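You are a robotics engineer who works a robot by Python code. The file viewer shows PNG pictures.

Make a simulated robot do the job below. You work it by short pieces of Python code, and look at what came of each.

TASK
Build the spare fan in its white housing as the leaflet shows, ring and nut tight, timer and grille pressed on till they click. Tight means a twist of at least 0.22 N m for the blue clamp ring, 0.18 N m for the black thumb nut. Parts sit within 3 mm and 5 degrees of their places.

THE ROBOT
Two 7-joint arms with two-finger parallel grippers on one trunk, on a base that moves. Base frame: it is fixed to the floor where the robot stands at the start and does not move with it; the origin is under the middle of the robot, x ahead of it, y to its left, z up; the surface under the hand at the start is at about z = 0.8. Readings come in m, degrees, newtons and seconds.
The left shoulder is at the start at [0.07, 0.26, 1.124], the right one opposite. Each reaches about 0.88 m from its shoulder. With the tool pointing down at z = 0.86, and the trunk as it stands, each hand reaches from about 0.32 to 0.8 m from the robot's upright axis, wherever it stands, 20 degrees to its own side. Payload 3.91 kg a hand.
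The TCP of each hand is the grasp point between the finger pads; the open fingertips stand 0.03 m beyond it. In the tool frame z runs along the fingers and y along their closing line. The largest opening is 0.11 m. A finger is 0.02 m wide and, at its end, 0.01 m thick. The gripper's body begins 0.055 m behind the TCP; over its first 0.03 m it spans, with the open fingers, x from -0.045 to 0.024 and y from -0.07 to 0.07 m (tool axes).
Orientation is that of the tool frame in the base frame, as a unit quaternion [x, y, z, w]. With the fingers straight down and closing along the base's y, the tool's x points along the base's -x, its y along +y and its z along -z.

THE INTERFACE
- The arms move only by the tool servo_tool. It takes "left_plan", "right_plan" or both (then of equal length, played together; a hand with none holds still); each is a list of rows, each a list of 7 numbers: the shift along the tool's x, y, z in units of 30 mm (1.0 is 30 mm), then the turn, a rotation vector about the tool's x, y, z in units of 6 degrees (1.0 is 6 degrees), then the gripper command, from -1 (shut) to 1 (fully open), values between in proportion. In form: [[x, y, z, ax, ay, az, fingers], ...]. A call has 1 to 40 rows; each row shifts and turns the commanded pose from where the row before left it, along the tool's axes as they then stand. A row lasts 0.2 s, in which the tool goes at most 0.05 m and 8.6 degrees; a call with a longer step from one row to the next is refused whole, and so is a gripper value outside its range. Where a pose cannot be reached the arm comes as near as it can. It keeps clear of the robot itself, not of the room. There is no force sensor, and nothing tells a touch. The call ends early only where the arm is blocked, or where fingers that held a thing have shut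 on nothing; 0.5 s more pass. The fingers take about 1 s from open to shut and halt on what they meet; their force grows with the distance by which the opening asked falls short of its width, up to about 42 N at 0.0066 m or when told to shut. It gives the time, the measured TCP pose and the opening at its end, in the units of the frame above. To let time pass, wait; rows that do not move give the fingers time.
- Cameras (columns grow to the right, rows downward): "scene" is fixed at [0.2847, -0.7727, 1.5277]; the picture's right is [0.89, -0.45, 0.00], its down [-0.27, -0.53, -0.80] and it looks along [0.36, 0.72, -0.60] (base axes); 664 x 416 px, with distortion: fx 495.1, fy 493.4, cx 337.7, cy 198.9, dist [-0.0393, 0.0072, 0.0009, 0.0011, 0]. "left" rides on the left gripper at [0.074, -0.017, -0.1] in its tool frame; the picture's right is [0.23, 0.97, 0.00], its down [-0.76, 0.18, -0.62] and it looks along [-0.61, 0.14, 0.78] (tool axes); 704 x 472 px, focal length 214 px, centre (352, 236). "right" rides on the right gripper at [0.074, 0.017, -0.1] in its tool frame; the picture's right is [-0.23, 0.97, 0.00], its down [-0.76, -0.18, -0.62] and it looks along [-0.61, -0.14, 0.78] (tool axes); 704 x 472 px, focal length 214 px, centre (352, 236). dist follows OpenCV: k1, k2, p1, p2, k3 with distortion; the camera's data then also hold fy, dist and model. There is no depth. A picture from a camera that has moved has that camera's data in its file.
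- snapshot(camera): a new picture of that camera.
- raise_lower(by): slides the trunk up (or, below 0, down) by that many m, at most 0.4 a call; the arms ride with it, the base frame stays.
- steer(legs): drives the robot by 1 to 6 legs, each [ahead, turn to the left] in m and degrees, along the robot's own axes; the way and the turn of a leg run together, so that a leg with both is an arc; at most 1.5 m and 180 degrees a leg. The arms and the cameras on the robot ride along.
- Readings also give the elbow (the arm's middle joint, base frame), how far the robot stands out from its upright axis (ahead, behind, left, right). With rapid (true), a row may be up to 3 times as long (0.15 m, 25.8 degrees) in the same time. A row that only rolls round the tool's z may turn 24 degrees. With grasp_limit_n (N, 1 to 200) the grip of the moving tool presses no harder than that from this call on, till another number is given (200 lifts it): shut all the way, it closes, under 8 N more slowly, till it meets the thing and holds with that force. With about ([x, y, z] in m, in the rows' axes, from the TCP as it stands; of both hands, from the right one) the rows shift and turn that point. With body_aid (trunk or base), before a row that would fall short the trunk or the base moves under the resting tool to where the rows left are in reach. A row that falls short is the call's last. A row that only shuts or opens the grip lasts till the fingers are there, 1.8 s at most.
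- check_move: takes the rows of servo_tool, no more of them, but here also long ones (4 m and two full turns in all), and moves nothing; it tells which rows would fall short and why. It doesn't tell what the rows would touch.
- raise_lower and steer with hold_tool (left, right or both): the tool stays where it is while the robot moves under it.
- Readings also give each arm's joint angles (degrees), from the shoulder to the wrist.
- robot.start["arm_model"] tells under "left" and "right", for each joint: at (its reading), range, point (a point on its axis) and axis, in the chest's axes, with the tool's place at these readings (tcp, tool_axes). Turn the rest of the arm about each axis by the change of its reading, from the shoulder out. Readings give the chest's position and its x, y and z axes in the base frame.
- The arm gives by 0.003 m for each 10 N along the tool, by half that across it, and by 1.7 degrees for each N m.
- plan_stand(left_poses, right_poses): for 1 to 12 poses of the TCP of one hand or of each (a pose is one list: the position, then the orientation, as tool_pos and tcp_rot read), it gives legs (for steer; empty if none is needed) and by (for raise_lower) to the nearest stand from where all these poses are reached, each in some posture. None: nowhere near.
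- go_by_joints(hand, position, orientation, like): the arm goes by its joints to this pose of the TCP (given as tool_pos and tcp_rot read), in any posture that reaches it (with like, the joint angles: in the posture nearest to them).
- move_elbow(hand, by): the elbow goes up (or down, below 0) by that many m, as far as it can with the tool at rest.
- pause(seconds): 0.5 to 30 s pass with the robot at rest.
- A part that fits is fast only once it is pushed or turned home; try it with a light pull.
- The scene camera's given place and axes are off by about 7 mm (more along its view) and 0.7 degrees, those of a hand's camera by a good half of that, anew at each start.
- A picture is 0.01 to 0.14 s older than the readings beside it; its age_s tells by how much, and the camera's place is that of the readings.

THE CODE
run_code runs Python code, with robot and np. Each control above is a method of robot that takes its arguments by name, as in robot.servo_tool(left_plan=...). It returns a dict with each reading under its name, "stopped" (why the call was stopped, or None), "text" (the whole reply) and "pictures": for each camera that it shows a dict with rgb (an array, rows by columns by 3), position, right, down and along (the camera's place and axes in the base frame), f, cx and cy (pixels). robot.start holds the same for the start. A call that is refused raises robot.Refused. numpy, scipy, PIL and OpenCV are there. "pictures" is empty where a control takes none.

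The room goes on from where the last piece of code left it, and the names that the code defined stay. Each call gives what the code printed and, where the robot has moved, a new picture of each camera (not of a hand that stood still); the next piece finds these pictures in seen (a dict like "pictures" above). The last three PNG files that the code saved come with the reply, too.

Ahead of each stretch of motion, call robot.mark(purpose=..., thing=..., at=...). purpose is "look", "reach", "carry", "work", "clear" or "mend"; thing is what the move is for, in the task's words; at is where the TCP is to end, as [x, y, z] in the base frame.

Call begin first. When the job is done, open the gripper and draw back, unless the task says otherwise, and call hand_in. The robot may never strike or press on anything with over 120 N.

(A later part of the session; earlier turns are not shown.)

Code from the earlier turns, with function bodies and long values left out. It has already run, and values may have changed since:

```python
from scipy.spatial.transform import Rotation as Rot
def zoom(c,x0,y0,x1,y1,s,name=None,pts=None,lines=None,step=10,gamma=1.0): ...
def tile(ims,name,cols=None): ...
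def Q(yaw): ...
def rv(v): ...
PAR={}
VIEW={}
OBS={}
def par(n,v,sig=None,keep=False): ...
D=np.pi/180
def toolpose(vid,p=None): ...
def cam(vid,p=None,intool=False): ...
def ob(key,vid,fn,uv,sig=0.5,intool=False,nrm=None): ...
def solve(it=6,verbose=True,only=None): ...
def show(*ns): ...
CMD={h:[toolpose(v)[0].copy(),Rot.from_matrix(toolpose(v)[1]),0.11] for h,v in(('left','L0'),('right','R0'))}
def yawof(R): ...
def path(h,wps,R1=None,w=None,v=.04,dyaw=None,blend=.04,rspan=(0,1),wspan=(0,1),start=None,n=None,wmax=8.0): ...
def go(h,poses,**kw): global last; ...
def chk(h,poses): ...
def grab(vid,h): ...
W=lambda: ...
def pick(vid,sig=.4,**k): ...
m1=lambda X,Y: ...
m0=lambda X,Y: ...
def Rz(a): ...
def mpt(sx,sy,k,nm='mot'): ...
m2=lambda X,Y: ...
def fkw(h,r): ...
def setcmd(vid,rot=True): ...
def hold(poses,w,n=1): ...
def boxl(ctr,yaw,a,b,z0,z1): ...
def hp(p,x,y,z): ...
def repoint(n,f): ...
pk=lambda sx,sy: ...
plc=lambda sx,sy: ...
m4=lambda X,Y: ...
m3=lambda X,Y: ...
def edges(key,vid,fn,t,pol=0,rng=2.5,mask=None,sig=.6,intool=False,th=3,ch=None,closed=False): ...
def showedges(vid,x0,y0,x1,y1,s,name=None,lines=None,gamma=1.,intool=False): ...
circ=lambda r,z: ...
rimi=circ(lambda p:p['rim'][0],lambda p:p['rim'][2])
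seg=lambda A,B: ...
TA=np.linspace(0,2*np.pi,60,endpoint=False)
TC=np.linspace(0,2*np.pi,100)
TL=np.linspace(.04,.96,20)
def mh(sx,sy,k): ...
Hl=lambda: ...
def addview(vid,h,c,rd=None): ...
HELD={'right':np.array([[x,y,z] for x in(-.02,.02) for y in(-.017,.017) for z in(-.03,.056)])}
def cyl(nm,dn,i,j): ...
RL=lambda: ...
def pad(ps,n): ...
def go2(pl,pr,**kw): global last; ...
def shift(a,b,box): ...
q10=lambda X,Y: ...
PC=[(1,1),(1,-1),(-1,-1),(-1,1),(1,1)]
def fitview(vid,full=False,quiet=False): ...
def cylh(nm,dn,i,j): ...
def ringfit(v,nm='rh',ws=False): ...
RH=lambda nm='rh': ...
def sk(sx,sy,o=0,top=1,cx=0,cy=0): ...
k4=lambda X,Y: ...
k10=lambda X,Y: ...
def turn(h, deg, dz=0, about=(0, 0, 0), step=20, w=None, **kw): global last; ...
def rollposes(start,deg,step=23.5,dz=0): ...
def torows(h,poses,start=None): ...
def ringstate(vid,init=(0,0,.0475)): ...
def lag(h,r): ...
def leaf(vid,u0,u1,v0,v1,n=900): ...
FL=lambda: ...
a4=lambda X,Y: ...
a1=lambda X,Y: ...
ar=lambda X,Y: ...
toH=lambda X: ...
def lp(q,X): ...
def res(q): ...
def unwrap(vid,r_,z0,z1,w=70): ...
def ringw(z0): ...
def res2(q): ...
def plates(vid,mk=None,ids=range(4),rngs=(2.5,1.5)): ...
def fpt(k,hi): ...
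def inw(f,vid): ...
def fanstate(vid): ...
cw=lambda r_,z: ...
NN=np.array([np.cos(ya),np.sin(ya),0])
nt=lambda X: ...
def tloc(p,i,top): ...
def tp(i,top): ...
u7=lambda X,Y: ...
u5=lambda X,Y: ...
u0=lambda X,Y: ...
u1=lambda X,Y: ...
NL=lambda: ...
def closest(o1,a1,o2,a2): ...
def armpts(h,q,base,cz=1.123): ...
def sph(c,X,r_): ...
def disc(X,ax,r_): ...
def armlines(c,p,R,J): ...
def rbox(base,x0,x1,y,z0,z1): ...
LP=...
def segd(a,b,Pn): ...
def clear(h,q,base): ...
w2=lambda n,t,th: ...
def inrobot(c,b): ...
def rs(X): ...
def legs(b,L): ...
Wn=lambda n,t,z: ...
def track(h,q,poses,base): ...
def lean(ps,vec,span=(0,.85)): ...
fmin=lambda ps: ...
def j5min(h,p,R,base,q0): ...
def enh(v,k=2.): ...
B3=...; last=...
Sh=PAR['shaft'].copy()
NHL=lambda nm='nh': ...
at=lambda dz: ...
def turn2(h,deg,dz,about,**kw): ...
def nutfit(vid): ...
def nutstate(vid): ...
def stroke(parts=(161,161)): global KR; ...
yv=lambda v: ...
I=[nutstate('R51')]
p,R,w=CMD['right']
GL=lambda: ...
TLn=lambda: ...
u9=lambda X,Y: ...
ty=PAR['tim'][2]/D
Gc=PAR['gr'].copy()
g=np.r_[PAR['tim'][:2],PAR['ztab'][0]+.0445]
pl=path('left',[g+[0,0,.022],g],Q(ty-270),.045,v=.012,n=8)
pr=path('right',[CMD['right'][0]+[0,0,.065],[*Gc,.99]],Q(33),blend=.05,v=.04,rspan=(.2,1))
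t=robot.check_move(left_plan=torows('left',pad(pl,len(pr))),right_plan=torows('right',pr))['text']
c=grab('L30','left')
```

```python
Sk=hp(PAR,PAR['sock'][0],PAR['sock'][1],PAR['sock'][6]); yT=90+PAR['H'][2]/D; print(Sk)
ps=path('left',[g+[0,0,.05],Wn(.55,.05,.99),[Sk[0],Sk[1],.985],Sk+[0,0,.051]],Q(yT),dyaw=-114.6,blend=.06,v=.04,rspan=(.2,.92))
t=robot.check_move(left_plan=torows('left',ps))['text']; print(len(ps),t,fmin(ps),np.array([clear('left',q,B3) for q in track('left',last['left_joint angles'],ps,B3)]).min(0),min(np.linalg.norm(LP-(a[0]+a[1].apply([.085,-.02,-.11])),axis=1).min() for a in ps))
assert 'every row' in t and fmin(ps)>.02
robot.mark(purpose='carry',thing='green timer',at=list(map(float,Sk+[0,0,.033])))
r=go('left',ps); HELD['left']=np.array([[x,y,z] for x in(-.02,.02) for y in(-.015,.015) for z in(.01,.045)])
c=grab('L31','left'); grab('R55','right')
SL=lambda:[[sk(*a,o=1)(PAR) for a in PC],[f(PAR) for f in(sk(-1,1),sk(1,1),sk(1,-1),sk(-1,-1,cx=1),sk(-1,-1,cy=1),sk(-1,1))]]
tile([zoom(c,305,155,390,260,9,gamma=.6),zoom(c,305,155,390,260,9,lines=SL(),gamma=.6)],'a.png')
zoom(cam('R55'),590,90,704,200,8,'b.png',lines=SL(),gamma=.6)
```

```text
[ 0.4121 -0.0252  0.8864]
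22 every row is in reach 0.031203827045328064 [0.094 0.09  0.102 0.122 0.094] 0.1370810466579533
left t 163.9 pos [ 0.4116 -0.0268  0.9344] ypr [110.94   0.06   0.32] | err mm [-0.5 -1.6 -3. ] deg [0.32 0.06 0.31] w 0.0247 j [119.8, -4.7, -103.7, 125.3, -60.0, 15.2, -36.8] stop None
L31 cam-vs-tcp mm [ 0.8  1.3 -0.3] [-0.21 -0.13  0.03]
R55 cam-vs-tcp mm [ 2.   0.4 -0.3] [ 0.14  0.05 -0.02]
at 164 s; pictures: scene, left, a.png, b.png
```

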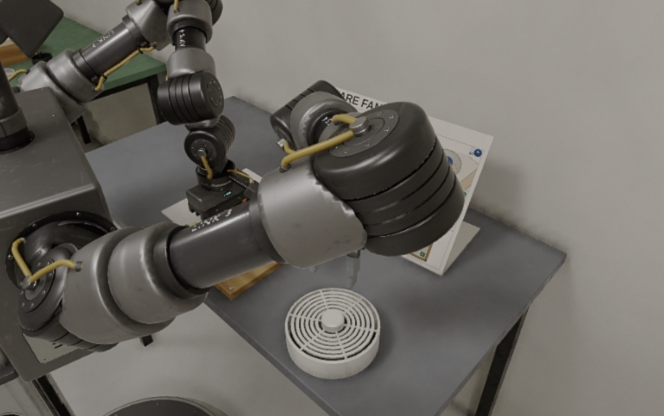

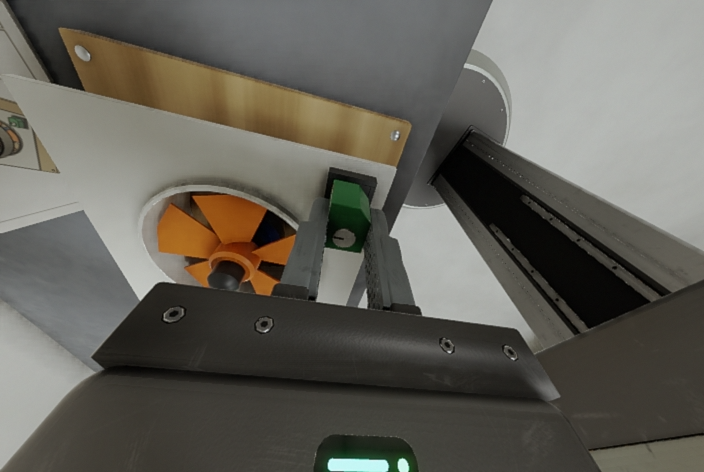

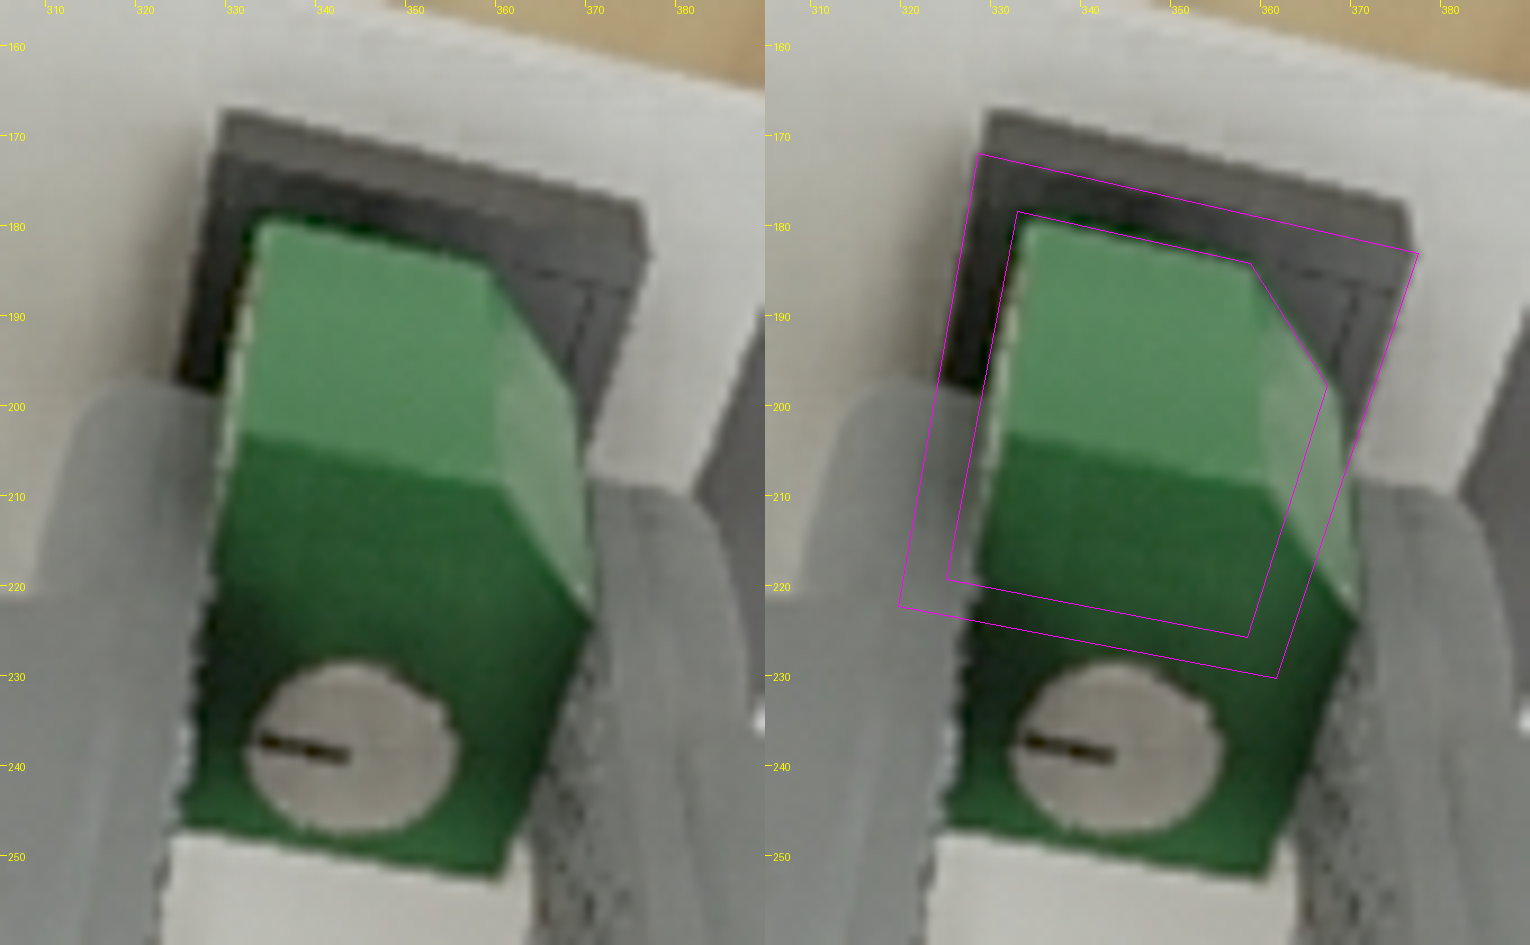

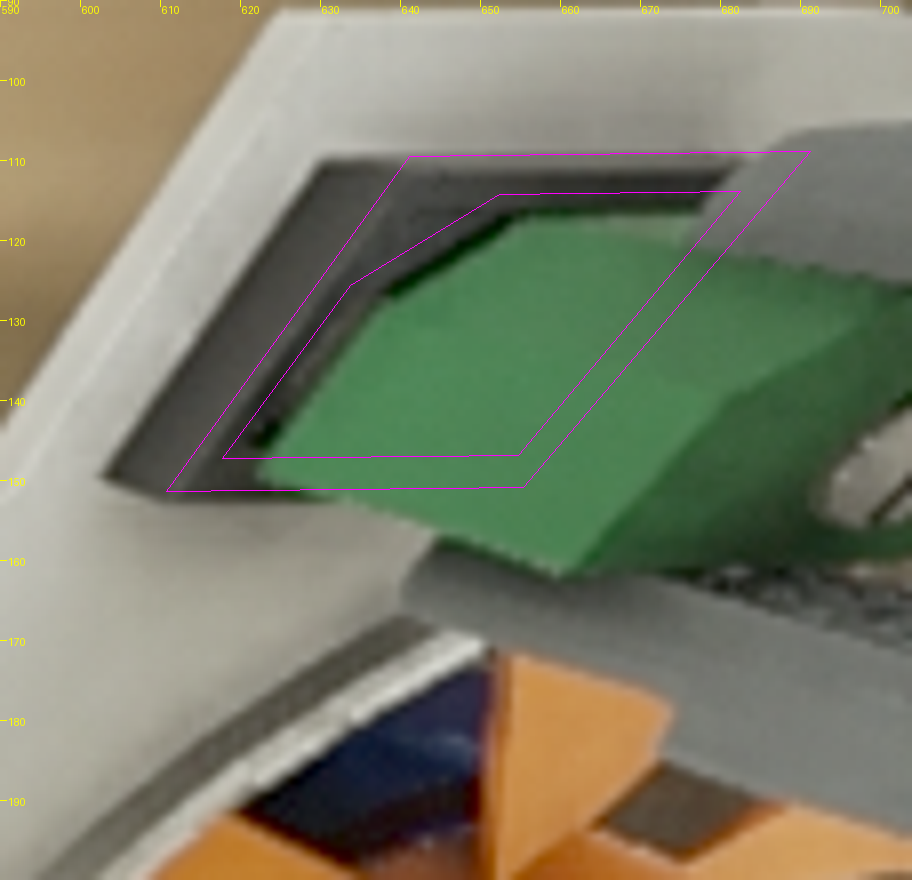

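```python
par('th',[0,0,.043,0,0,0],[.005,.0003,.002,.2*D,1*D,.3*D])
MT=np.array([[0,-1,0],[-1,0,0],[0,0,-1.]])
def th_(i,top,nm='th'): return lambda p:p[nm][:3]+rv(p[nm][3:])@MT@tloc(p,i,top)
v1=lambda X,Y:(305+X/9,155+Y/9); v5=lambda X,Y:(590+X/8,90+Y/8)
for k,uv in{(2,0):(259,216),(3,0):(488,266),(4,0):(574,398),(2,1):(232,428),(3,1):(499,486),(4,1):(594,627),(0,1):(500,885),(1,1):(170,830)}.items(): ob('h%s'%(k,),'L31',th_(*k),v1(*uv),.4,True)
for k,uv in{(2,0):(250,481),(3,0):(386,302),(4,0):(526,214),(2,1):(562,576),(3,1):(722,400)}.items(): ob('h%s'%(k,),'R55',inw(th_(*k),'L31'),v5(*uv),.5)
for n,f,o in[('so8',sk(1,-1,1,0),{'L31':v1(221,104),'R55':v5(98,478)}),('so7',sk(-1,-1,1,0),{'L31':v1(640,202),'R55':v5(319,158)}),('so6',sk(-1,-1,1),{'L31':v1(652,254)}),('so5',sk(1,-1,1),{'L31':v1(213,151),'R55':v5(166,503)})]:
    for v,uv in o.items(): ob(n,v,f,uv,.3)
fitview('L31'); HELD['right']=None; fitview('R54')
PAR['v_R55'][:3]=toolpose('R54')[0]-VIEW['R55']['p']; plates('R55',mk=lambda u,v:(u<690)&(v<215),ids=[1,2])
only=['th','timd','sock','v_L31','v_R55','tim']
solve(only=only); show(*only)
for k,(f,sg) in OBS.items():
    if k[1] in('L31','R55'): print(k,np.round(np.sqrt((f(PAR)**2).mean())*sg,2),end='; ')
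Sk=hp(PAR,PAR['sock'][0],PAR['sock'][1],PAR['sock'][6]); p,R=toolpose('L31')
print('\ntimer rel socket (n,t,z)',nt(p+R@PAR['th'][:3]-Sk)*1e3,'rot',Rot.from_matrix(Rz(PAR['H'][2]).T@R@rv(PAR['th'][3:])@MT).as_rotvec(degrees=True))
```

```text
L31 n [10, 0, 7, 0] rms [0.23, 0.1, 0.0, 0.1, 0.0] tool [ 0.4122 -0.0262  0.9345] -cmd mm [ 0.2 -1.  -2.9] rot-cmd [ 0.29 -0.03  0.35] ypr [110.97  -0.03   0.29]
R54 n [0, 10, 6, 6] rms [0.41, 0.0, 0.34, 0.27, 0.1] tool [ 0.528  -0.2594  0.9888] -cmd mm [ 1.6  1.6 -1.2] rot-cmd [ 0.28 -0.11  0.15] ypr [33.15 -0.11  0.28]
chi 0.8956946127561777 192
th [ 0.0014 -0.      0.0433 -0.0015  0.0189 -0.0014] +- [0.0003 0.0001 0.0005 0.0029 0.0065 0.004 ]
timd [0.0129 0.017  0.0305 0.0088] +- [0.0001 0.0001 0.0001 0.0001]
sock [-0.0879 -0.0879  0.0135  0.0173  0.0172  0.0211  0.8865  0.0087] +- [0.     0.0001 0.0001 0.0001 0.     0.0001 0.0001 0.0002]
v_L31 [ 0.0001 -0.      0.0005  0.0005 -0.0004 -0.0005] +- [0.0001 0.0002 0.0002 0.0012 0.0011 0.001 ]
v_R55 [-0.0009  0.0002 -0.001  -0.0003 -0.0004 -0.    ] +- [0.0004 0.0007 0.0006 0.0013 0.0013 0.0013]
tim [0.7109 0.3215 2.3584] +- [0.0001 0.0001 0.0042]
('h(2, 0)', 'L31') 0.42; ('h(3, 0)', 'L31') 0.04; ('h(4, 0)', 'L31') 0.74; ('h(2, 1)', 'L31') 0.12; ('h(3, 1)', 'L31') 0.23; ('h(4, 1)', 'L31') 0.6; ('h(0, 1)', 'L31') 0.28; ('h(1, 1)', 'L31') 1.25; ('h(2, 0)', 'R55') 0.66; ('h(3, 0)', 'R55') 1.21; ('h(4, 0)', 'R55') 0.56; ('h(2, 1)', 'R55') 0.41; ('h(3, 1)', 'R55') 0.85; ('so8', 'L31') 0.31; ('so8', 'R55') 0.52; ('so7', 'L31') 0.15; ('so7', 'R55') 0.53; ('so6', 'L31') 0.13; ('so5', 'L31') 0.18; ('so5', 'R55') 0.12; ('rim', 'L31') 0.21; ('pl1', 'L31') 0.1; ('pl3', 'L31') 0.25; ('pl3', 'R55') 0.7; 
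timer rel socket (n,t,z) [-0.2755 -2.2531  4.8934] rot [-0.8666 -0.0293  0.3859]
at 164 s; pictures: none, as the robot has not moved
```

```python
setcmd('L31'); Rt=Rot.from_rotvec(.5*NN,degrees=True)*Q(yT); TH=PAR['th'][:3].copy(); at=lambda dz:Sk+[0,0,dz]-Rt.apply(TH)
def sockedges(vid):
    for rg in(2.5,1.5):
        edges('se1',vid,seg(sk(1,-1,1,0),sk(-1,-1,1,0)),np.linspace(.1,.9,8),rng=rg,th=15,sig=.4)
        edges('se2',vid,seg(sk(-1,-1,1),sk(-1,1,1)),np.linspace(.05,.3,4),rng=rg,th=15,sig=.4)
        edges('pl2b',vid,seg(plc(1,-1),plc(-1,-1)),TL,rng=rg,th=100)
        solve(2,False,only=['v_'+vid])
def timstate(vid):
    grab(vid,'left'); fitview(vid); sockedges(vid); p,R=toolpose(vid); r_=robot.snapshot(camera='right'); c=cam('R55'); c['rgb']=r_['pictures']['right']['rgb']; VIEW[vid]['side']=c
    try: sh=shift('L31',vid,(330,225,360,250))
    except Exception: sh=None
    print('   timer rel socket',np.round(nt(p+R@TH-Sk)*1e3,2),'lag z %.2f'%((p[2]-CMD['left'][0][2])*1e3),'dial shift px',sh)
    return [zoom(cam(vid),305,155,390,260,6,lines=SL()[:1],gamma=.6),zoom(c,590,90,704,195,6,gamma=.6)]
r=go('left',path('left',[at(.003),at(-.003)],Rt,v=.003,blend=.001,rspan=(0,.3)))
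tile(timstate('L32'),'a.png')
```

```text
cmd shift mm [ 0.  -1.  -2.7]
left t 165.0 pos [ 0.4109 -0.0242  0.9289] ypr [110.36   0.47   0.33] | err mm [-0.8 -0.   2.1] deg [-0.14  0.3  -0.26] w 0.0247 j [118.8, -4.7, -104.4, 125.0, -60.0, 14.8, -37.9] stop None
L32 cam-vs-tcp mm [ 0.4 -0.  -1.2] [ 0.11 -0.03  0.13]
L32 n [9, 0, 7, 0] rms [0.26, 0.15, 0.0, 0.07, 0.0] tool [ 0.4124 -0.0241  0.9277] -cmd mm [0.6 0.  0.8] rot-cmd [-0.07  0.3  -0.22] ypr [110.4    0.47   0.4 ]
   timer rel socket [ 0.3  -0.19 -2.13] lag z 0.87 dial shift px [0.04 0.09]
at 165 s; pictures: scene, left, a.png
```

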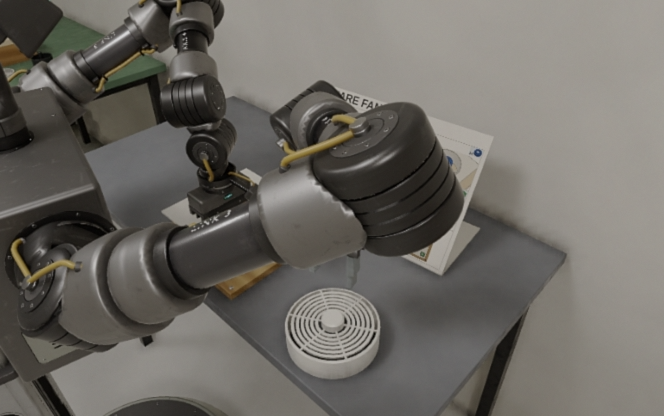

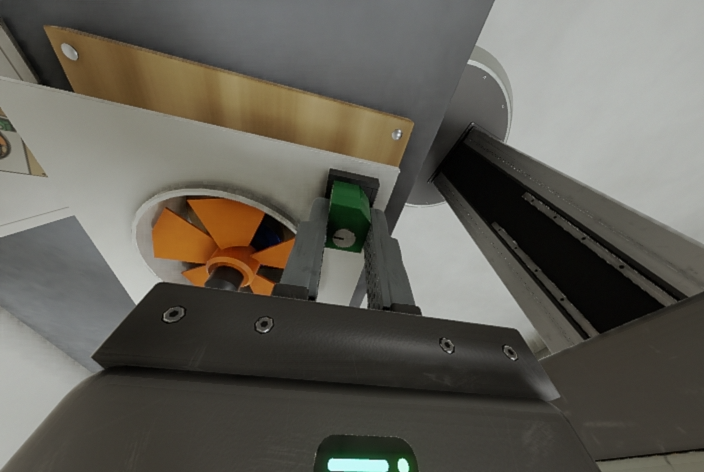

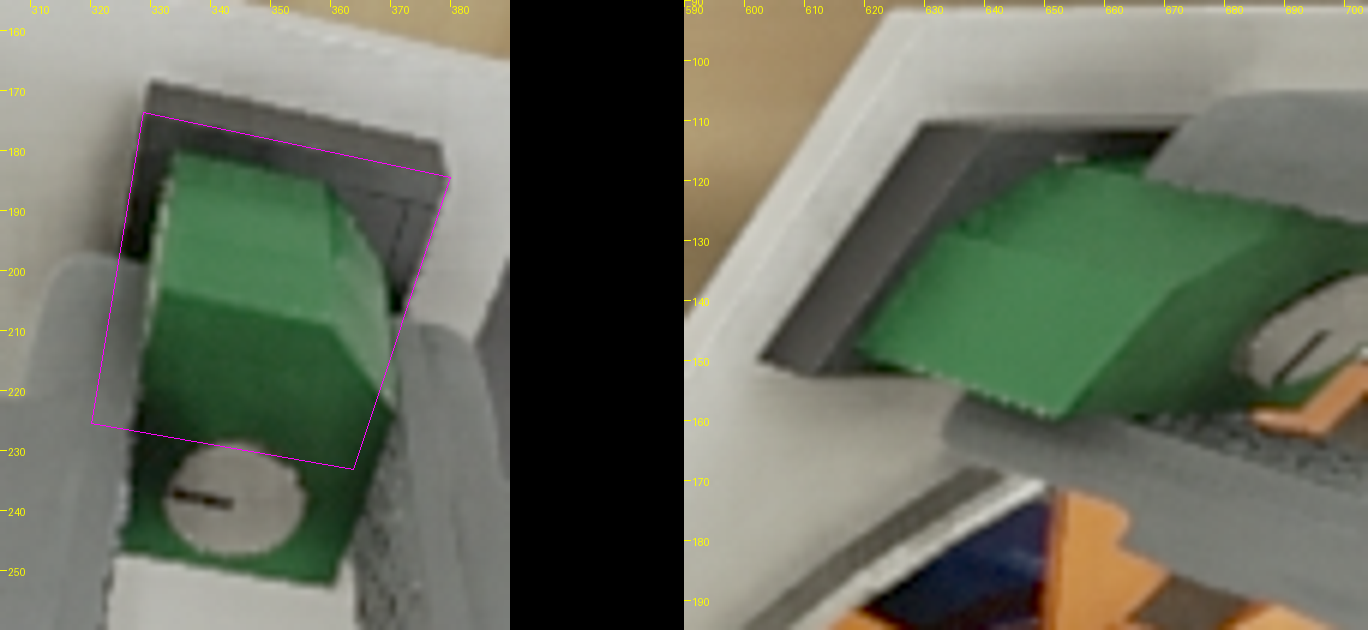

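```python
print('depth',PAR['sock'][6]-PAR['plate'][1])
robot.mark(purpose='work',thing='green timer',at=list(map(float,at(-.01))))
r=go('left',path('left',[at(-.017)],v=.003))
tile(timstate('L33'),'a.png')
```

```text
depth 0.009558033547751643
left t 166.7 pos [ 0.4116 -0.0245  0.9212] ypr [110.36   0.19   0.13] | err mm [-0.1 -0.3  8.4] deg [-0.34  0.01 -0.26] w 0.0247 j [117.8, -5.0, -105.1, 125.2, -60.0, 13.2, -37.8] stop None
L33 cam-vs-tcp mm [-0.3 -0.1  0.1] [ 0.1  -0.06  0.18]
L33 n [8, 0, 6, 0] rms [0.26, 0.13, 0.0, 0.17, 0.0] tool [ 0.412  -0.024   0.9207] -cmd mm [0.3 0.2 7.9] rot-cmd [-0.29 -0.03 -0.17] ypr [110.45   0.14   0.17]
   timer rel socket [ 0.24 -0.19 -9.05] lag z 7.94 dial shift px [0.15 0.06]
at 167 s; pictures: scene, left, a.png
```

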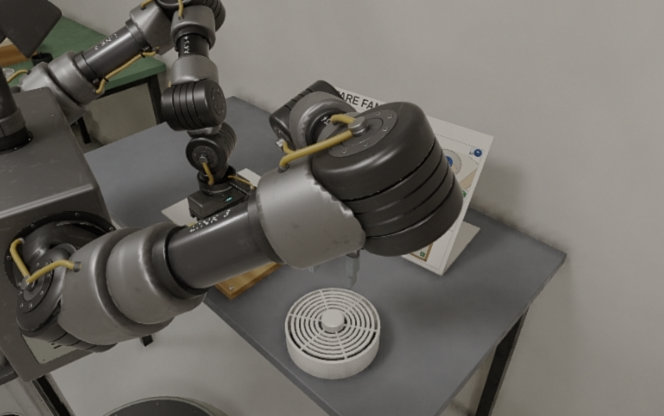

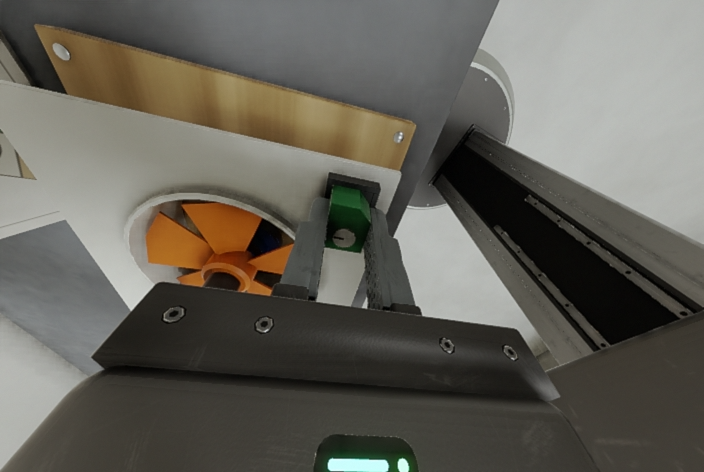

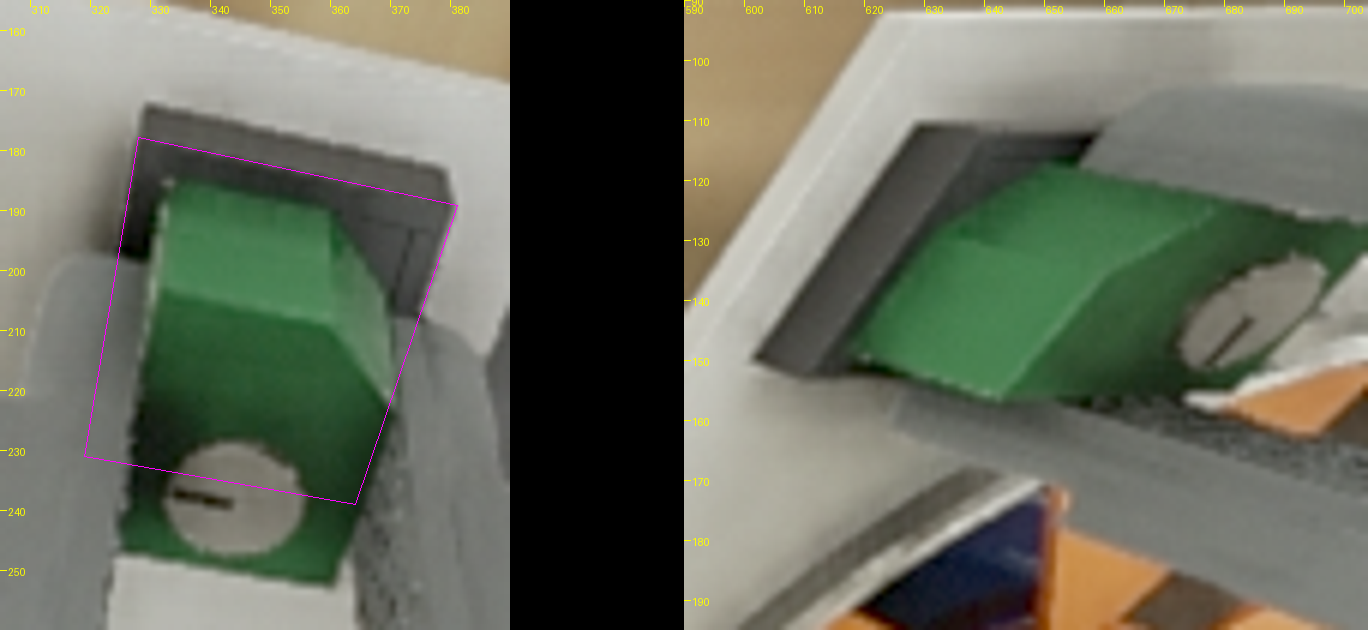

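```python
r=go('left',path('left',[at(-.0205)],v=.003)); I=timstate('L34')
zin=(toolpose('L34')[0]+toolpose('L34')[1]@TH-Sk)[2]
r=go('left',path('left',[at(zin+.0008)],v=.004)); I+=timstate('L35')
tile(I,'a.png',2)
```

```text
left t 167.3 pos [ 0.4115 -0.0246  0.9211] ypr [110.52   0.12   0.22] | err mm [-0.2 -0.4 11.8] deg [-0.24 -0.05 -0.1 ] w 0.0247 j [117.8, -5.1, -105.1, 125.1, -60.1, 13.2, -37.8] stop None
L34 cam-vs-tcp mm [-0.2 -0.1  0.2] [ 0.12 -0.1   0.03]
L34 n [8, 0, 5, 0] rms [0.25, 0.11, 0.0, 0.16, 0.0] tool [ 0.412  -0.0242  0.9207] -cmd mm [ 0.3 -0.  11.4] rot-cmd [-0.19 -0.13 -0.08] ypr [110.55   0.05   0.28]
   timer rel socket [ 0.24 -0.23 -9.08] lag z 11.42 dial shift px [0.14 0.06]
left t 168.5 pos [ 0.4119 -0.0245  0.9213] ypr [110.36   0.54   0.23] | err mm [ 0.2 -0.3 -0.3] deg [-0.24  0.36 -0.26] w 0.0247 j [117.8, -4.9, -104.9, 125.0, -60.1, 13.8, -38.0] stop None
L35 cam-vs-tcp mm [ 1.6  0.3 -1.3] [-0.04 -0.03  0.25]
L35 n [7, 0, 6, 0] rms [0.33, 0.15, 0.0, 0.09, 0.0] tool [ 0.4125 -0.0241  0.9208] -cmd mm [ 0.8  0.1 -0.7] rot-cmd [-0.26  0.37 -0.15] ypr [110.47   0.54   0.21]
   timer rel socket [ 0.29 -0.22 -8.91] lag z -0.64 dial shift px [0.13 0.08]
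at 169 s; pictures: scene, a.png
```

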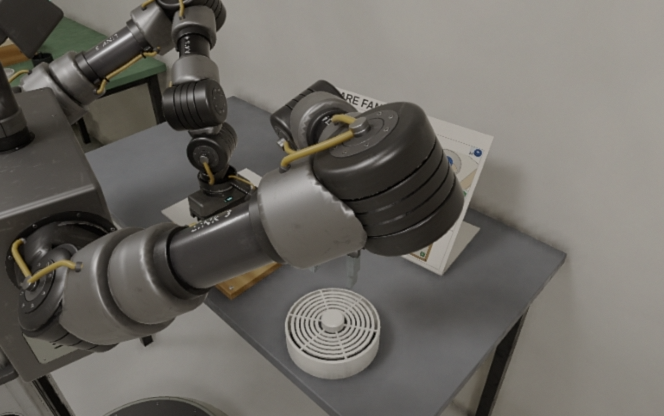

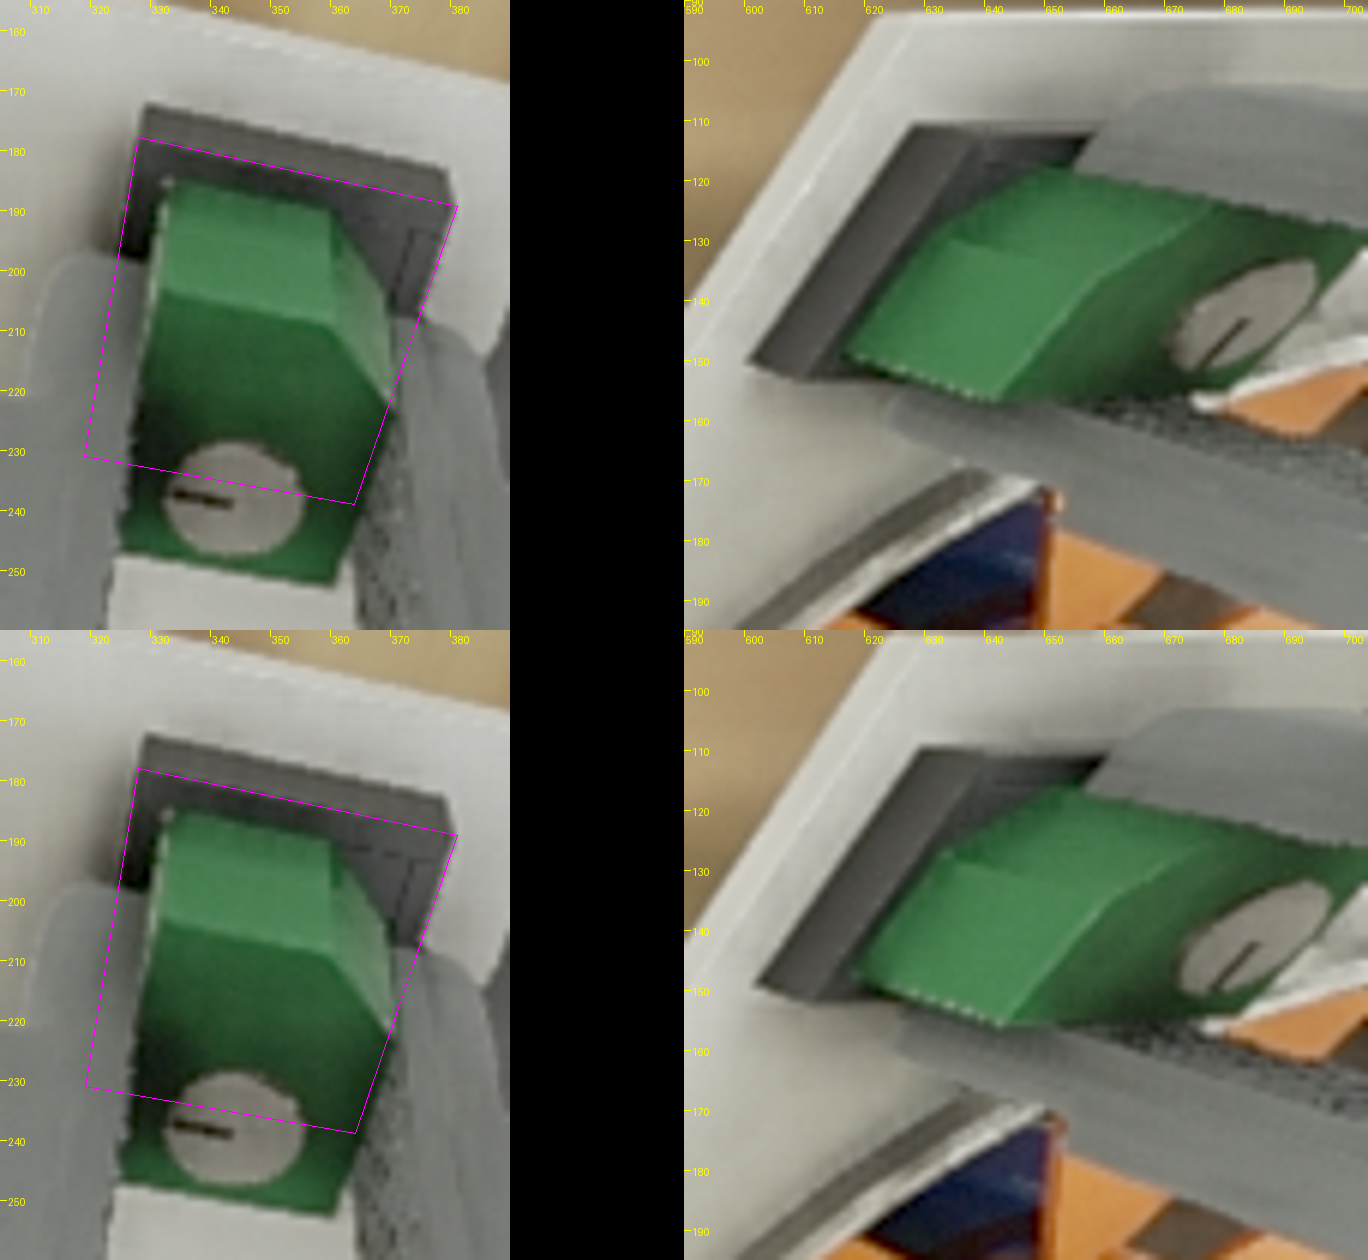

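```python
print(CMD['left'][0], zin, at(zin+.002))
robot.mark(purpose="work", thing="green timer", at=[float(x) for x in at(zin+.002)])
r=go('left',path('left',[at(zin+.002)],v=.003))
timstate('L36')
```

```text
[ 0.4117 -0.0242  0.9216] -0.009076778796320295 [ 0.4117 -0.0242  0.9228]
left t 168.9 pos [ 0.412  -0.0245  0.9214] ypr [110.36   0.63   0.3 ] | err mm [ 0.3 -0.3 -1.4] deg [-0.17  0.46 -0.26] w 0.0247 j [117.8, -4.9, -104.9, 125.0, -60.1, 13.8, -38.0] stop None
L36 cam-vs-tcp mm [ 1.6  0.2 -1.4] [-0.07 -0.06  0.24]
L36 n [7, 0, 6, 0] rms [0.27, 0.11, 0.0, 0.1, 0.0] tool [ 0.4126 -0.0242  0.9209] -cmd mm [ 0.8  0.  -1.8] rot-cmd [-0.22  0.43 -0.15] ypr [110.47   0.61   0.25]
   timer rel socket [ 0.28 -0.23 -8.82] lag z -1.74 dial shift px [0.14 0.07]
at 169 s; pictures: scene
```

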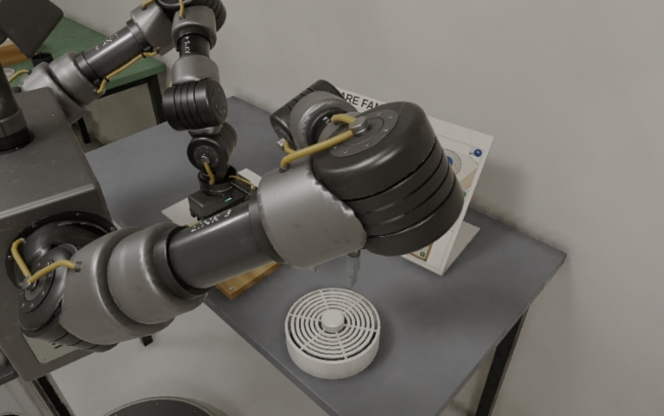

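```python
import inspect
p0=CMD['left'][0].copy()
st=[at(zin-.0005),CMD['left'][1],.045]
PLout=path('left',[[p0[0],p0[1],1.0],[0.40,0.34,1.0]],R1=Q(0),dyaw=-110.6,v=.04,rspan=(.2,1),start=st,blend=.035)
chk('left',PLout); print(fmin(PLout))
for a in PLout: print(np.round(a[0],3),np.round(yawof(a[1]),1))
```

```text
19 rows: left hand would fall short: row 17, 18, 19 (row 17: joint 5, 7 at its end (1 is at the shoulder); short by 0.024 m and 8.0 degrees; another posture of the arm reaches the last pose; with body_aid the robot looks for a place from which the rows are in reach)
0.21817001821232693
[ 0.412 -0.024  0.93 ] [110.6   0.2   0.5]
[ 0.412 -0.024  0.95 ] [110.6   0.2   0.5]
[ 0.412 -0.023  0.975] [110.6   0.2   0.5]
[ 0.411 -0.011  0.995] [110.6   0.2   0.5]
[0.411 0.013 1.   ] [104.9   0.1   0.5]
[0.41  0.038 1.   ] [97.   0.1  0.4]
[0.409 0.063 1.   ] [89.  -0.   0.4]
[0.408 0.088 1.   ] [81.1 -0.1  0.4]
[0.407 0.112 1.   ] [73.1 -0.1  0.3]
[0.407 0.137 1.   ] [65.2 -0.1  0.3]
[0.406 0.162 1.   ] [57.2 -0.1  0.2]
[0.405 0.187 1.   ] [49.3 -0.1  0.2]
[0.404 0.211 1.   ] [41.3 -0.1  0.1]
[0.403 0.236 1.   ] [33.4 -0.1  0.1]
[0.403 0.261 1.   ] [25.4 -0.1  0. ]
[0.402 0.286 1.   ] [17.5 -0.1  0. ]
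[0.401 0.31  1.   ] [ 9.5 -0.   0. ]
[0.4  0.33 1.  ] [ 3.2 -0.   0. ]
[0.4  0.34 1.  ] [ 0.  0. -0.]
at 169 s; pictures: scene
```

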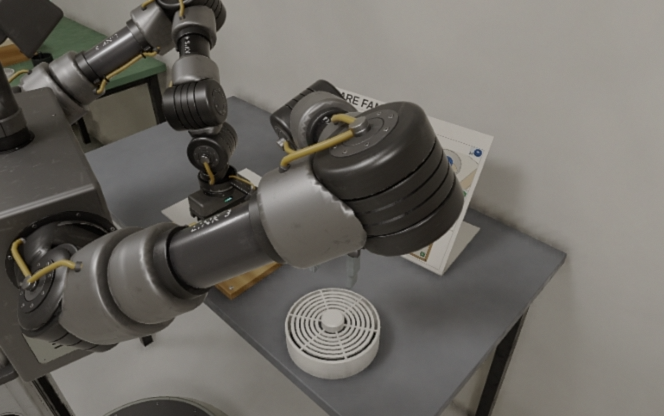

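```python
def seeuv(h,p,R,X):
    s=1 if h=='left' else -1
    v=R.inv().apply(np.array(X)-p)-np.array([.074,-.017*s,-.1]); d=v@[-.61,.14*s,.78]
    return np.round(352+214*(v@[.23*s,.97,0])/d),np.round(236+214*(v@[-.76,.18*s,-.62])/d),round(d,3)
for e,yw in[([.36,.30,1.0],25),([.34,.28,1.0],20),([.32,.27,1.0],20),([.30,.27,1.0],25),([.36,.30,1.0],15),([.32,.30,1.0],10)]:
    ps=path('left',[[p0[0],p0[1],1.0],e],R1=Q(yw),dyaw=yw-110.6,v=.04,rspan=(.2,1),start=st,blend=.035)
    print(e,yw,seeuv('left',np.array(e),Q(yw),[.4634,.0881,.885])); chk('left',ps)
```

```text
[0.36, 0.3, 1.0] 25 (np.float64(85.0), np.float64(105.0), np.float64(0.185))
16 rows: left hand would fall short: row 11, 12, 13, 14, 15, 16 (row 11: joint 3, 4 at its end (1 is at the shoulder); short by 0.026 m and 8.0 degrees; the last pose is in reach with the trunk moved by -0.05 m; with body_aid the robot looks for a place from which the rows are in reach)
[0.34, 0.28, 1.0] 20 (np.float64(125.0), np.float64(160.0), np.float64(0.215))
16 rows: left hand would fall short: row 10, 11, 12, 13, 14, 15, 16 (row 10: joint 3, 4 at its end (1 is at the shoulder); short by 0.021 m and 7.0 degrees; the last pose is in reach with the trunk moved by -0.1 m; with body_aid the robot looks for a place from which the rows are in reach)
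[0.32, 0.27, 1.0] 20 (np.float64(136.0), np.float64(181.0), np.float64(0.229))
16 rows: left hand would fall short: row 9, 10, 11, 12, 13, 14, 15, 16 (row 9: joint 3, 4 at its end (1 is at the shoulder); short by 0.009 m and 3.0 degrees; the last pose is in reach with the trunk moved by -0.15 m; with body_aid the robot looks for a place from which the rows are in reach)
[0.3, 0.27, 1.0] 25 (np.float64(121.0), np.float64(177.0), np.float64(0.226))
16 rows: left hand would fall short: row 9, 10, 11, 12, 13, 14, 15, 16 (row 9: joint 4 at its end (1 is at the shoulder); short by 0.025 m and 7.0 degrees; the last pose is in reach with the trunk moved by -0.15 m; with body_aid the robot looks for a place from which the rows are in reach)
[0.36, 0.3, 1.0] 15 (np.float64(112.0), np.float64(153.0), np.float64(0.21))
17 rows: left hand would fall short: row 11, 12, 13, 14, 15, 16 (row 11: joint 3, 4 at its end (1 is at the shoulder); short by 0.008 m and 3.0 degrees; the last pose is in reach with the trunk moved by -0.05 m; with body_aid the robot looks for a place from which the rows are in reach)
[0.32, 0.3, 1.0] 10 (np.float64(134.0), np.float64(204.0), np.float64(0.246))
18 rows: left hand would fall short: row 10, 11, 12, 13, 14, 15, 16, 17, 18 (row 10: joint 4 at its end (1 is at the shoulder); short by 0.021 m and 7.0 degrees; the last pose is in reach with the trunk moved by -0.15 m; with body_aid the robot looks for a place from which the rows are in reach)
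at 169 s; pictures: scene
```

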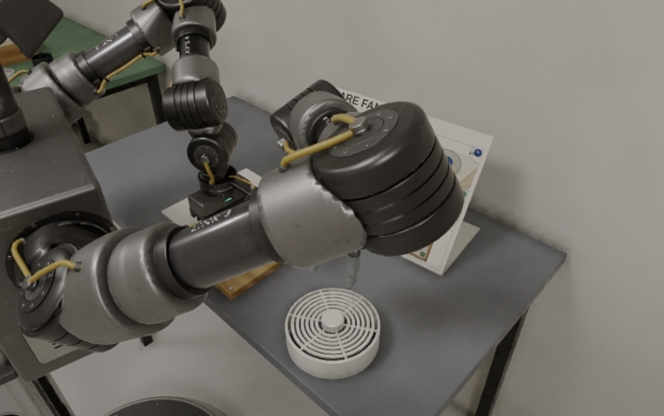

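```python
print([ (round(j['at']),j['range']) for j in robot.start['arm_model']['left']['joints']] if 'joints' in robot.start['arm_model']['left'] else robot.start['arm_model']['left'].keys())
for e,yw,tl in[([.55,.33,1.0],190,0),([.55,.33,1.0],175,15),([.52,.33,1.0],170,20),([.43,.33,1.0],30,25),([.43,.33,1.0],40,30),([.44,.33,1.0],15,15),([.44,.33,1.0],20,25)]:
    R1=Rot.from_rotvec([-tl*D,0,0])*Q(yw)
    ps=path('left',[[p0[0],p0[1],1.0],e],R1=R1,dyaw=yw-110.6,v=.04,rspan=(.2,1),start=st,blend=.035)
    print(e,yw,tl,seeuv('left',np.array(e),R1,[.4634,.0881,.885]),fmin(ps)); chk('left',ps)
```

```text
dict_keys(['at', 'range', 'point', 'axis', 'slides', 'tcp', 'tool_axes'])
[0.55, 0.33, 1.0] 190 0 (np.float64(475.0), np.float64(278.0), np.float64(0.324)) 0.14557612761198077
15 rows: every row is in reach
[0.55, 0.33, 1.0] 175 15 (np.float64(473.0), np.float64(223.0), np.float64(0.332)) 0.15182143448595933
15 rows: every row is in reach
[0.52, 0.33, 1.0] 170 20 (np.float64(476.0), np.float64(190.0), np.float64(0.316)) 0.16596923041629083
15 rows: every row is in reach
[0.43, 0.33, 1.0] 30 25 (np.float64(215.0), np.float64(46.0), np.float64(0.229)) 0.2005122469261912
19 rows: left hand would fall short: row 18, 19 (row 18: joint 7 at its end (1 is at the shoulder); short by 0.016 m and 4.0 degrees; another posture of the arm reaches the last pose; with body_aid the robot looks for a place from which the rows are in reach)
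[0.43, 0.33, 1.0] 40 30 (np.float64(244.0), np.float64(36.0), np.float64(0.234)) 0.19928678282259965
18 rows: left hand would fall short: row 18 (row 18: joint 3, 7 at its end (1 is at the shoulder); short by 0.009 m and 2.0 degrees; another posture of the arm reaches the last pose; with body_aid the robot looks for a place from which the rows are in reach)
[0.44, 0.33, 1.0] 15 15 (np.float64(162.0), np.float64(66.0), np.float64(0.214)) 0.197389463703414
19 rows: left hand would fall short: row 17, 18, 19 (row 17: joint 7 at its end (1 is at the shoulder); short by 0.016 m and 5.0 degrees; another posture of the arm reaches the last pose; with body_aid the robot looks for a place from which the rows are in reach)
[0.44, 0.33, 1.0] 20 25 (np.float64(214.0), np.float64(68.0), np.float64(0.241)) 0.19710753726272898
20 rows: left hand would fall short: row 18, 19, 20 (row 18: joint 7 at its end (1 is at the shoulder); short by 0.017 m and 5.0 degrees; another posture of the arm reaches the last pose; with body_aid the robot looks for a place from which the rows are in reach)
at 169 s; pictures: scene
```

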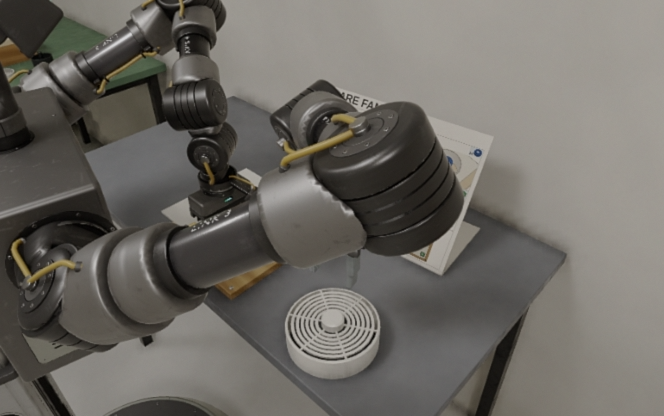

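```python
e=[.52,.34,.985]
PLout=path('left',[[p0[0],p0[1],1.0],e],R1=Q(195),dyaw=195-110.6,v=.04,rspan=(.2,1),start=st,blend=.035)
print(fmin(PLout)); chk('left',PLout)
robot.mark(purpose="clear", thing="green timer", at=e)
r=go('left',[(st[0],st[1],0),(st[0],st[1],.045)]+PLout)
HELD['left']=None
c=grab('L37','left')
```

```text
0.1651892669451849
15 rows: every row is in reach
left t 173.3 pos [0.5219 0.3402 0.9837] ypr [-165.41    0.1    -0.13] | err mm [ 1.9  0.2 -1.3] deg [-0.13  0.1  -0.41] w 0.0448 j [129.2, 42.6, -126.6, 110.1, -72.7, 23.4, -21.6] stop None
L37 cam-vs-tcp mm [-0.2  0.1 -0.1] [ 0.03 -0.11 -0.03]
at 173 s; pictures: scene, left
```

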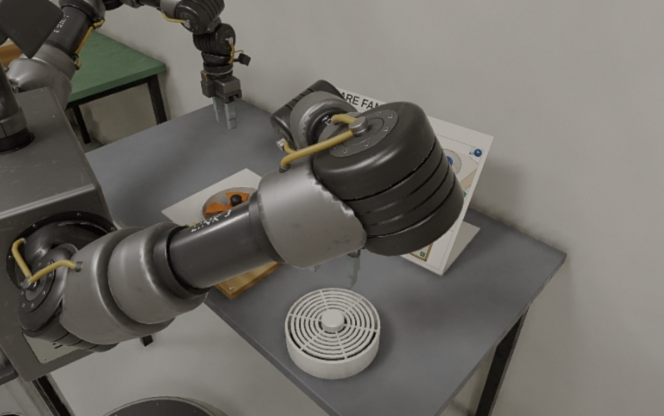

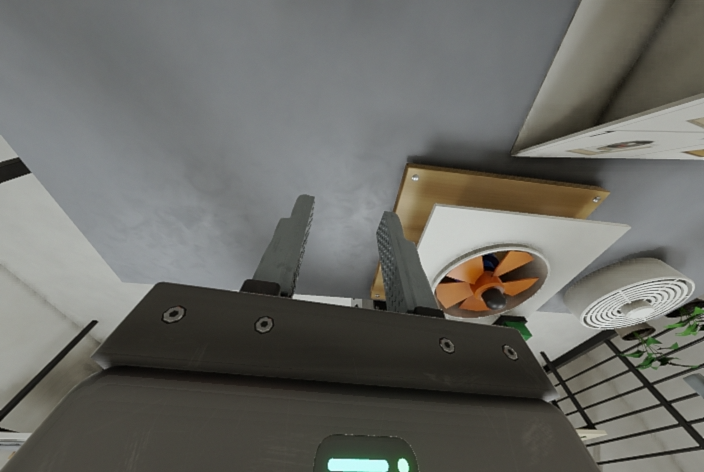

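```python
c=grab('R56','right')
print([k for k in OBS if k[1] in('R54','R55')])
zoom(c,0,0,704,472,2,'a.png',lines=GL())
```

```text
R56 cam-vs-tcp mm [-0.1  0.7  0.4] [ 0.13  0.21 -0.05]
[('h(2, 0)', 'R55'), ('h(3, 0)', 'R55'), ('h(4, 0)', 'R55'), ('h(2, 1)', 'R55'), ('h(3, 1)', 'R55'), ('so8', 'R55'), ('so7', 'R55'), ('so5', 'R55'), ('rim', 'R54'), ('pl2', 'R54'), ('pl3', 'R54'), ('pl4', 'R54'), ('pl3', 'R55')]
at 173 s; pictures: a.png
```

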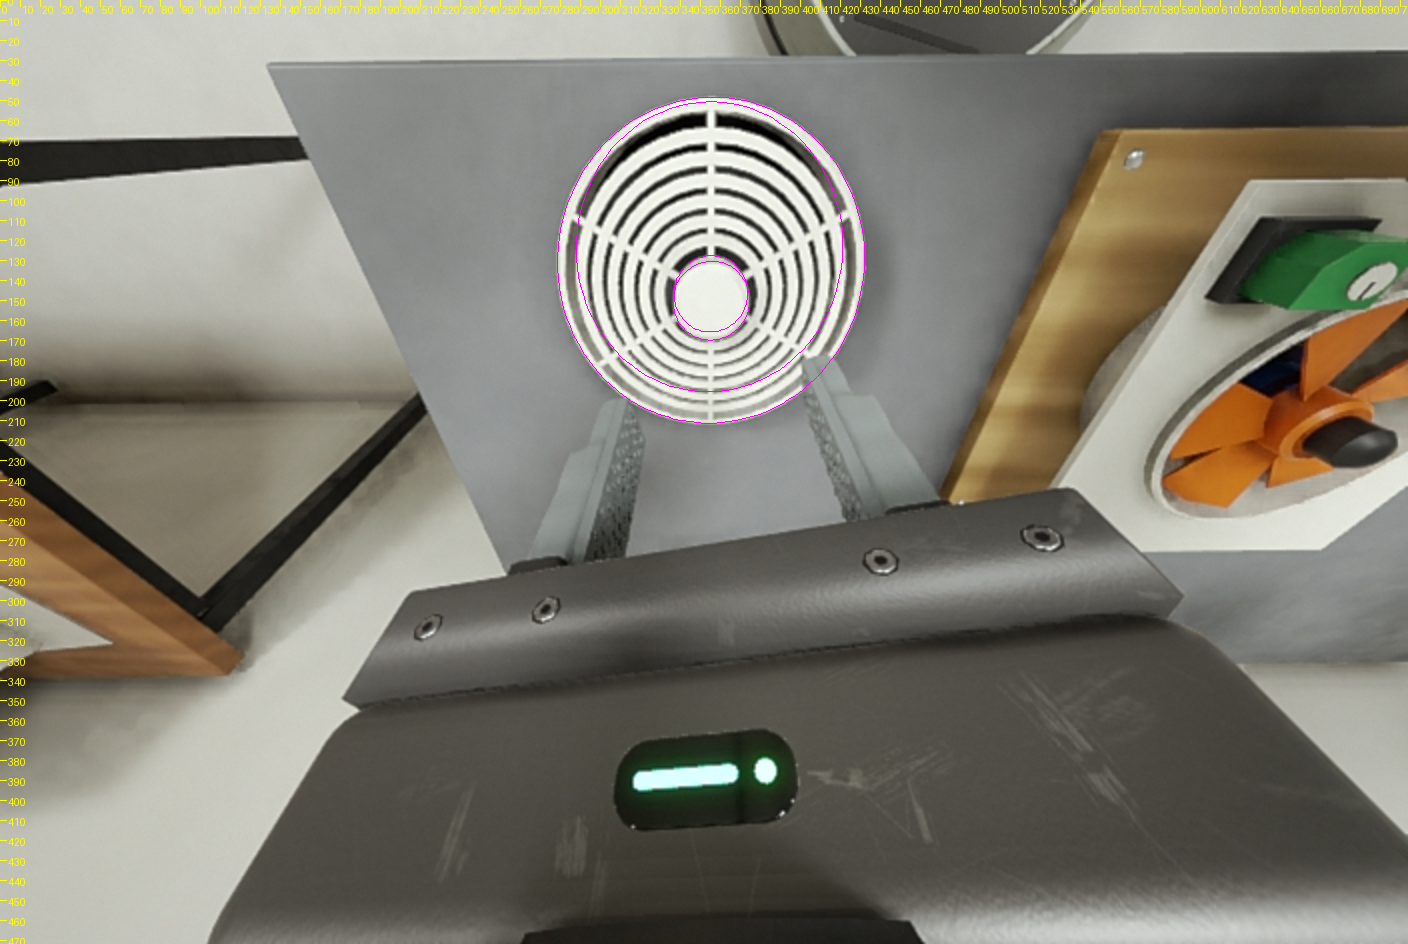

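```python
print(HELD)
fitview('R56'); fitview('L37'); grab('S5','scene')
print([k for k in OBS if k[0].startswith('g')])
a=zoom(cam('L37'),400,190,704,360,4.5,lines=GL()+[rimi(PAR,TC)],name='a.png',step=20)
b=zoom(cam('S5'),270,275,400,390,8,lines=GL(),name='b.png')
c_=zoom(cam('R56'),265,35,445,220,6,lines=GL(),name='c.png',gamma=2)
```

```text
{'right': None, 'left': None}
R56 n [0, 10, 6, 6] rms [0.42, 0.0, 0.34, 0.24, 0.1] tool [ 0.5283 -0.2592  0.9896] -cmd mm [ 1.9  1.8 -0.4] rot-cmd [ 0.26 -0.13  0.14] ypr [33.14 -0.13  0.26]
L37 n [22, 18, 0, 5] rms [1.04, 0.76, 0.17, 0.0, 1.23] tool [0.5197 0.3374 0.9829] -cmd mm [-0.3 -2.6 -2.1] rot-cmd [-0.15  0.01 -0.46] ypr [-165.46    0.01   -0.15]
[('gknob', 'S0'), ('gknob', 'R0'), ('gs0', 'S0'), ('gs0', 'R0'), ('gs1', 'S0'), ('gs1', 'R0'), ('gs2', 'S0'), ('gs2', 'R0'), ('gs3', 'S0'), ('gs3', 'R0'), ('gs4', 'S0'), ('gs4', 'R0'), ('gs5', 'S0'), ('gs5', 'R0'), ('gs0', 'R2'), ('gs2', 'R2'), ('gs3', 'R2'), ('gs4', 'R2'), ('gs5', 'R2'), ('gtop', 'R10'), ('gtop', 'R20'), ('gtop', 'R2'), ('gtop', 'S0'), ('gtop', 'R0')]
at 173 s; pictures: a.png, b.png, c.png
```

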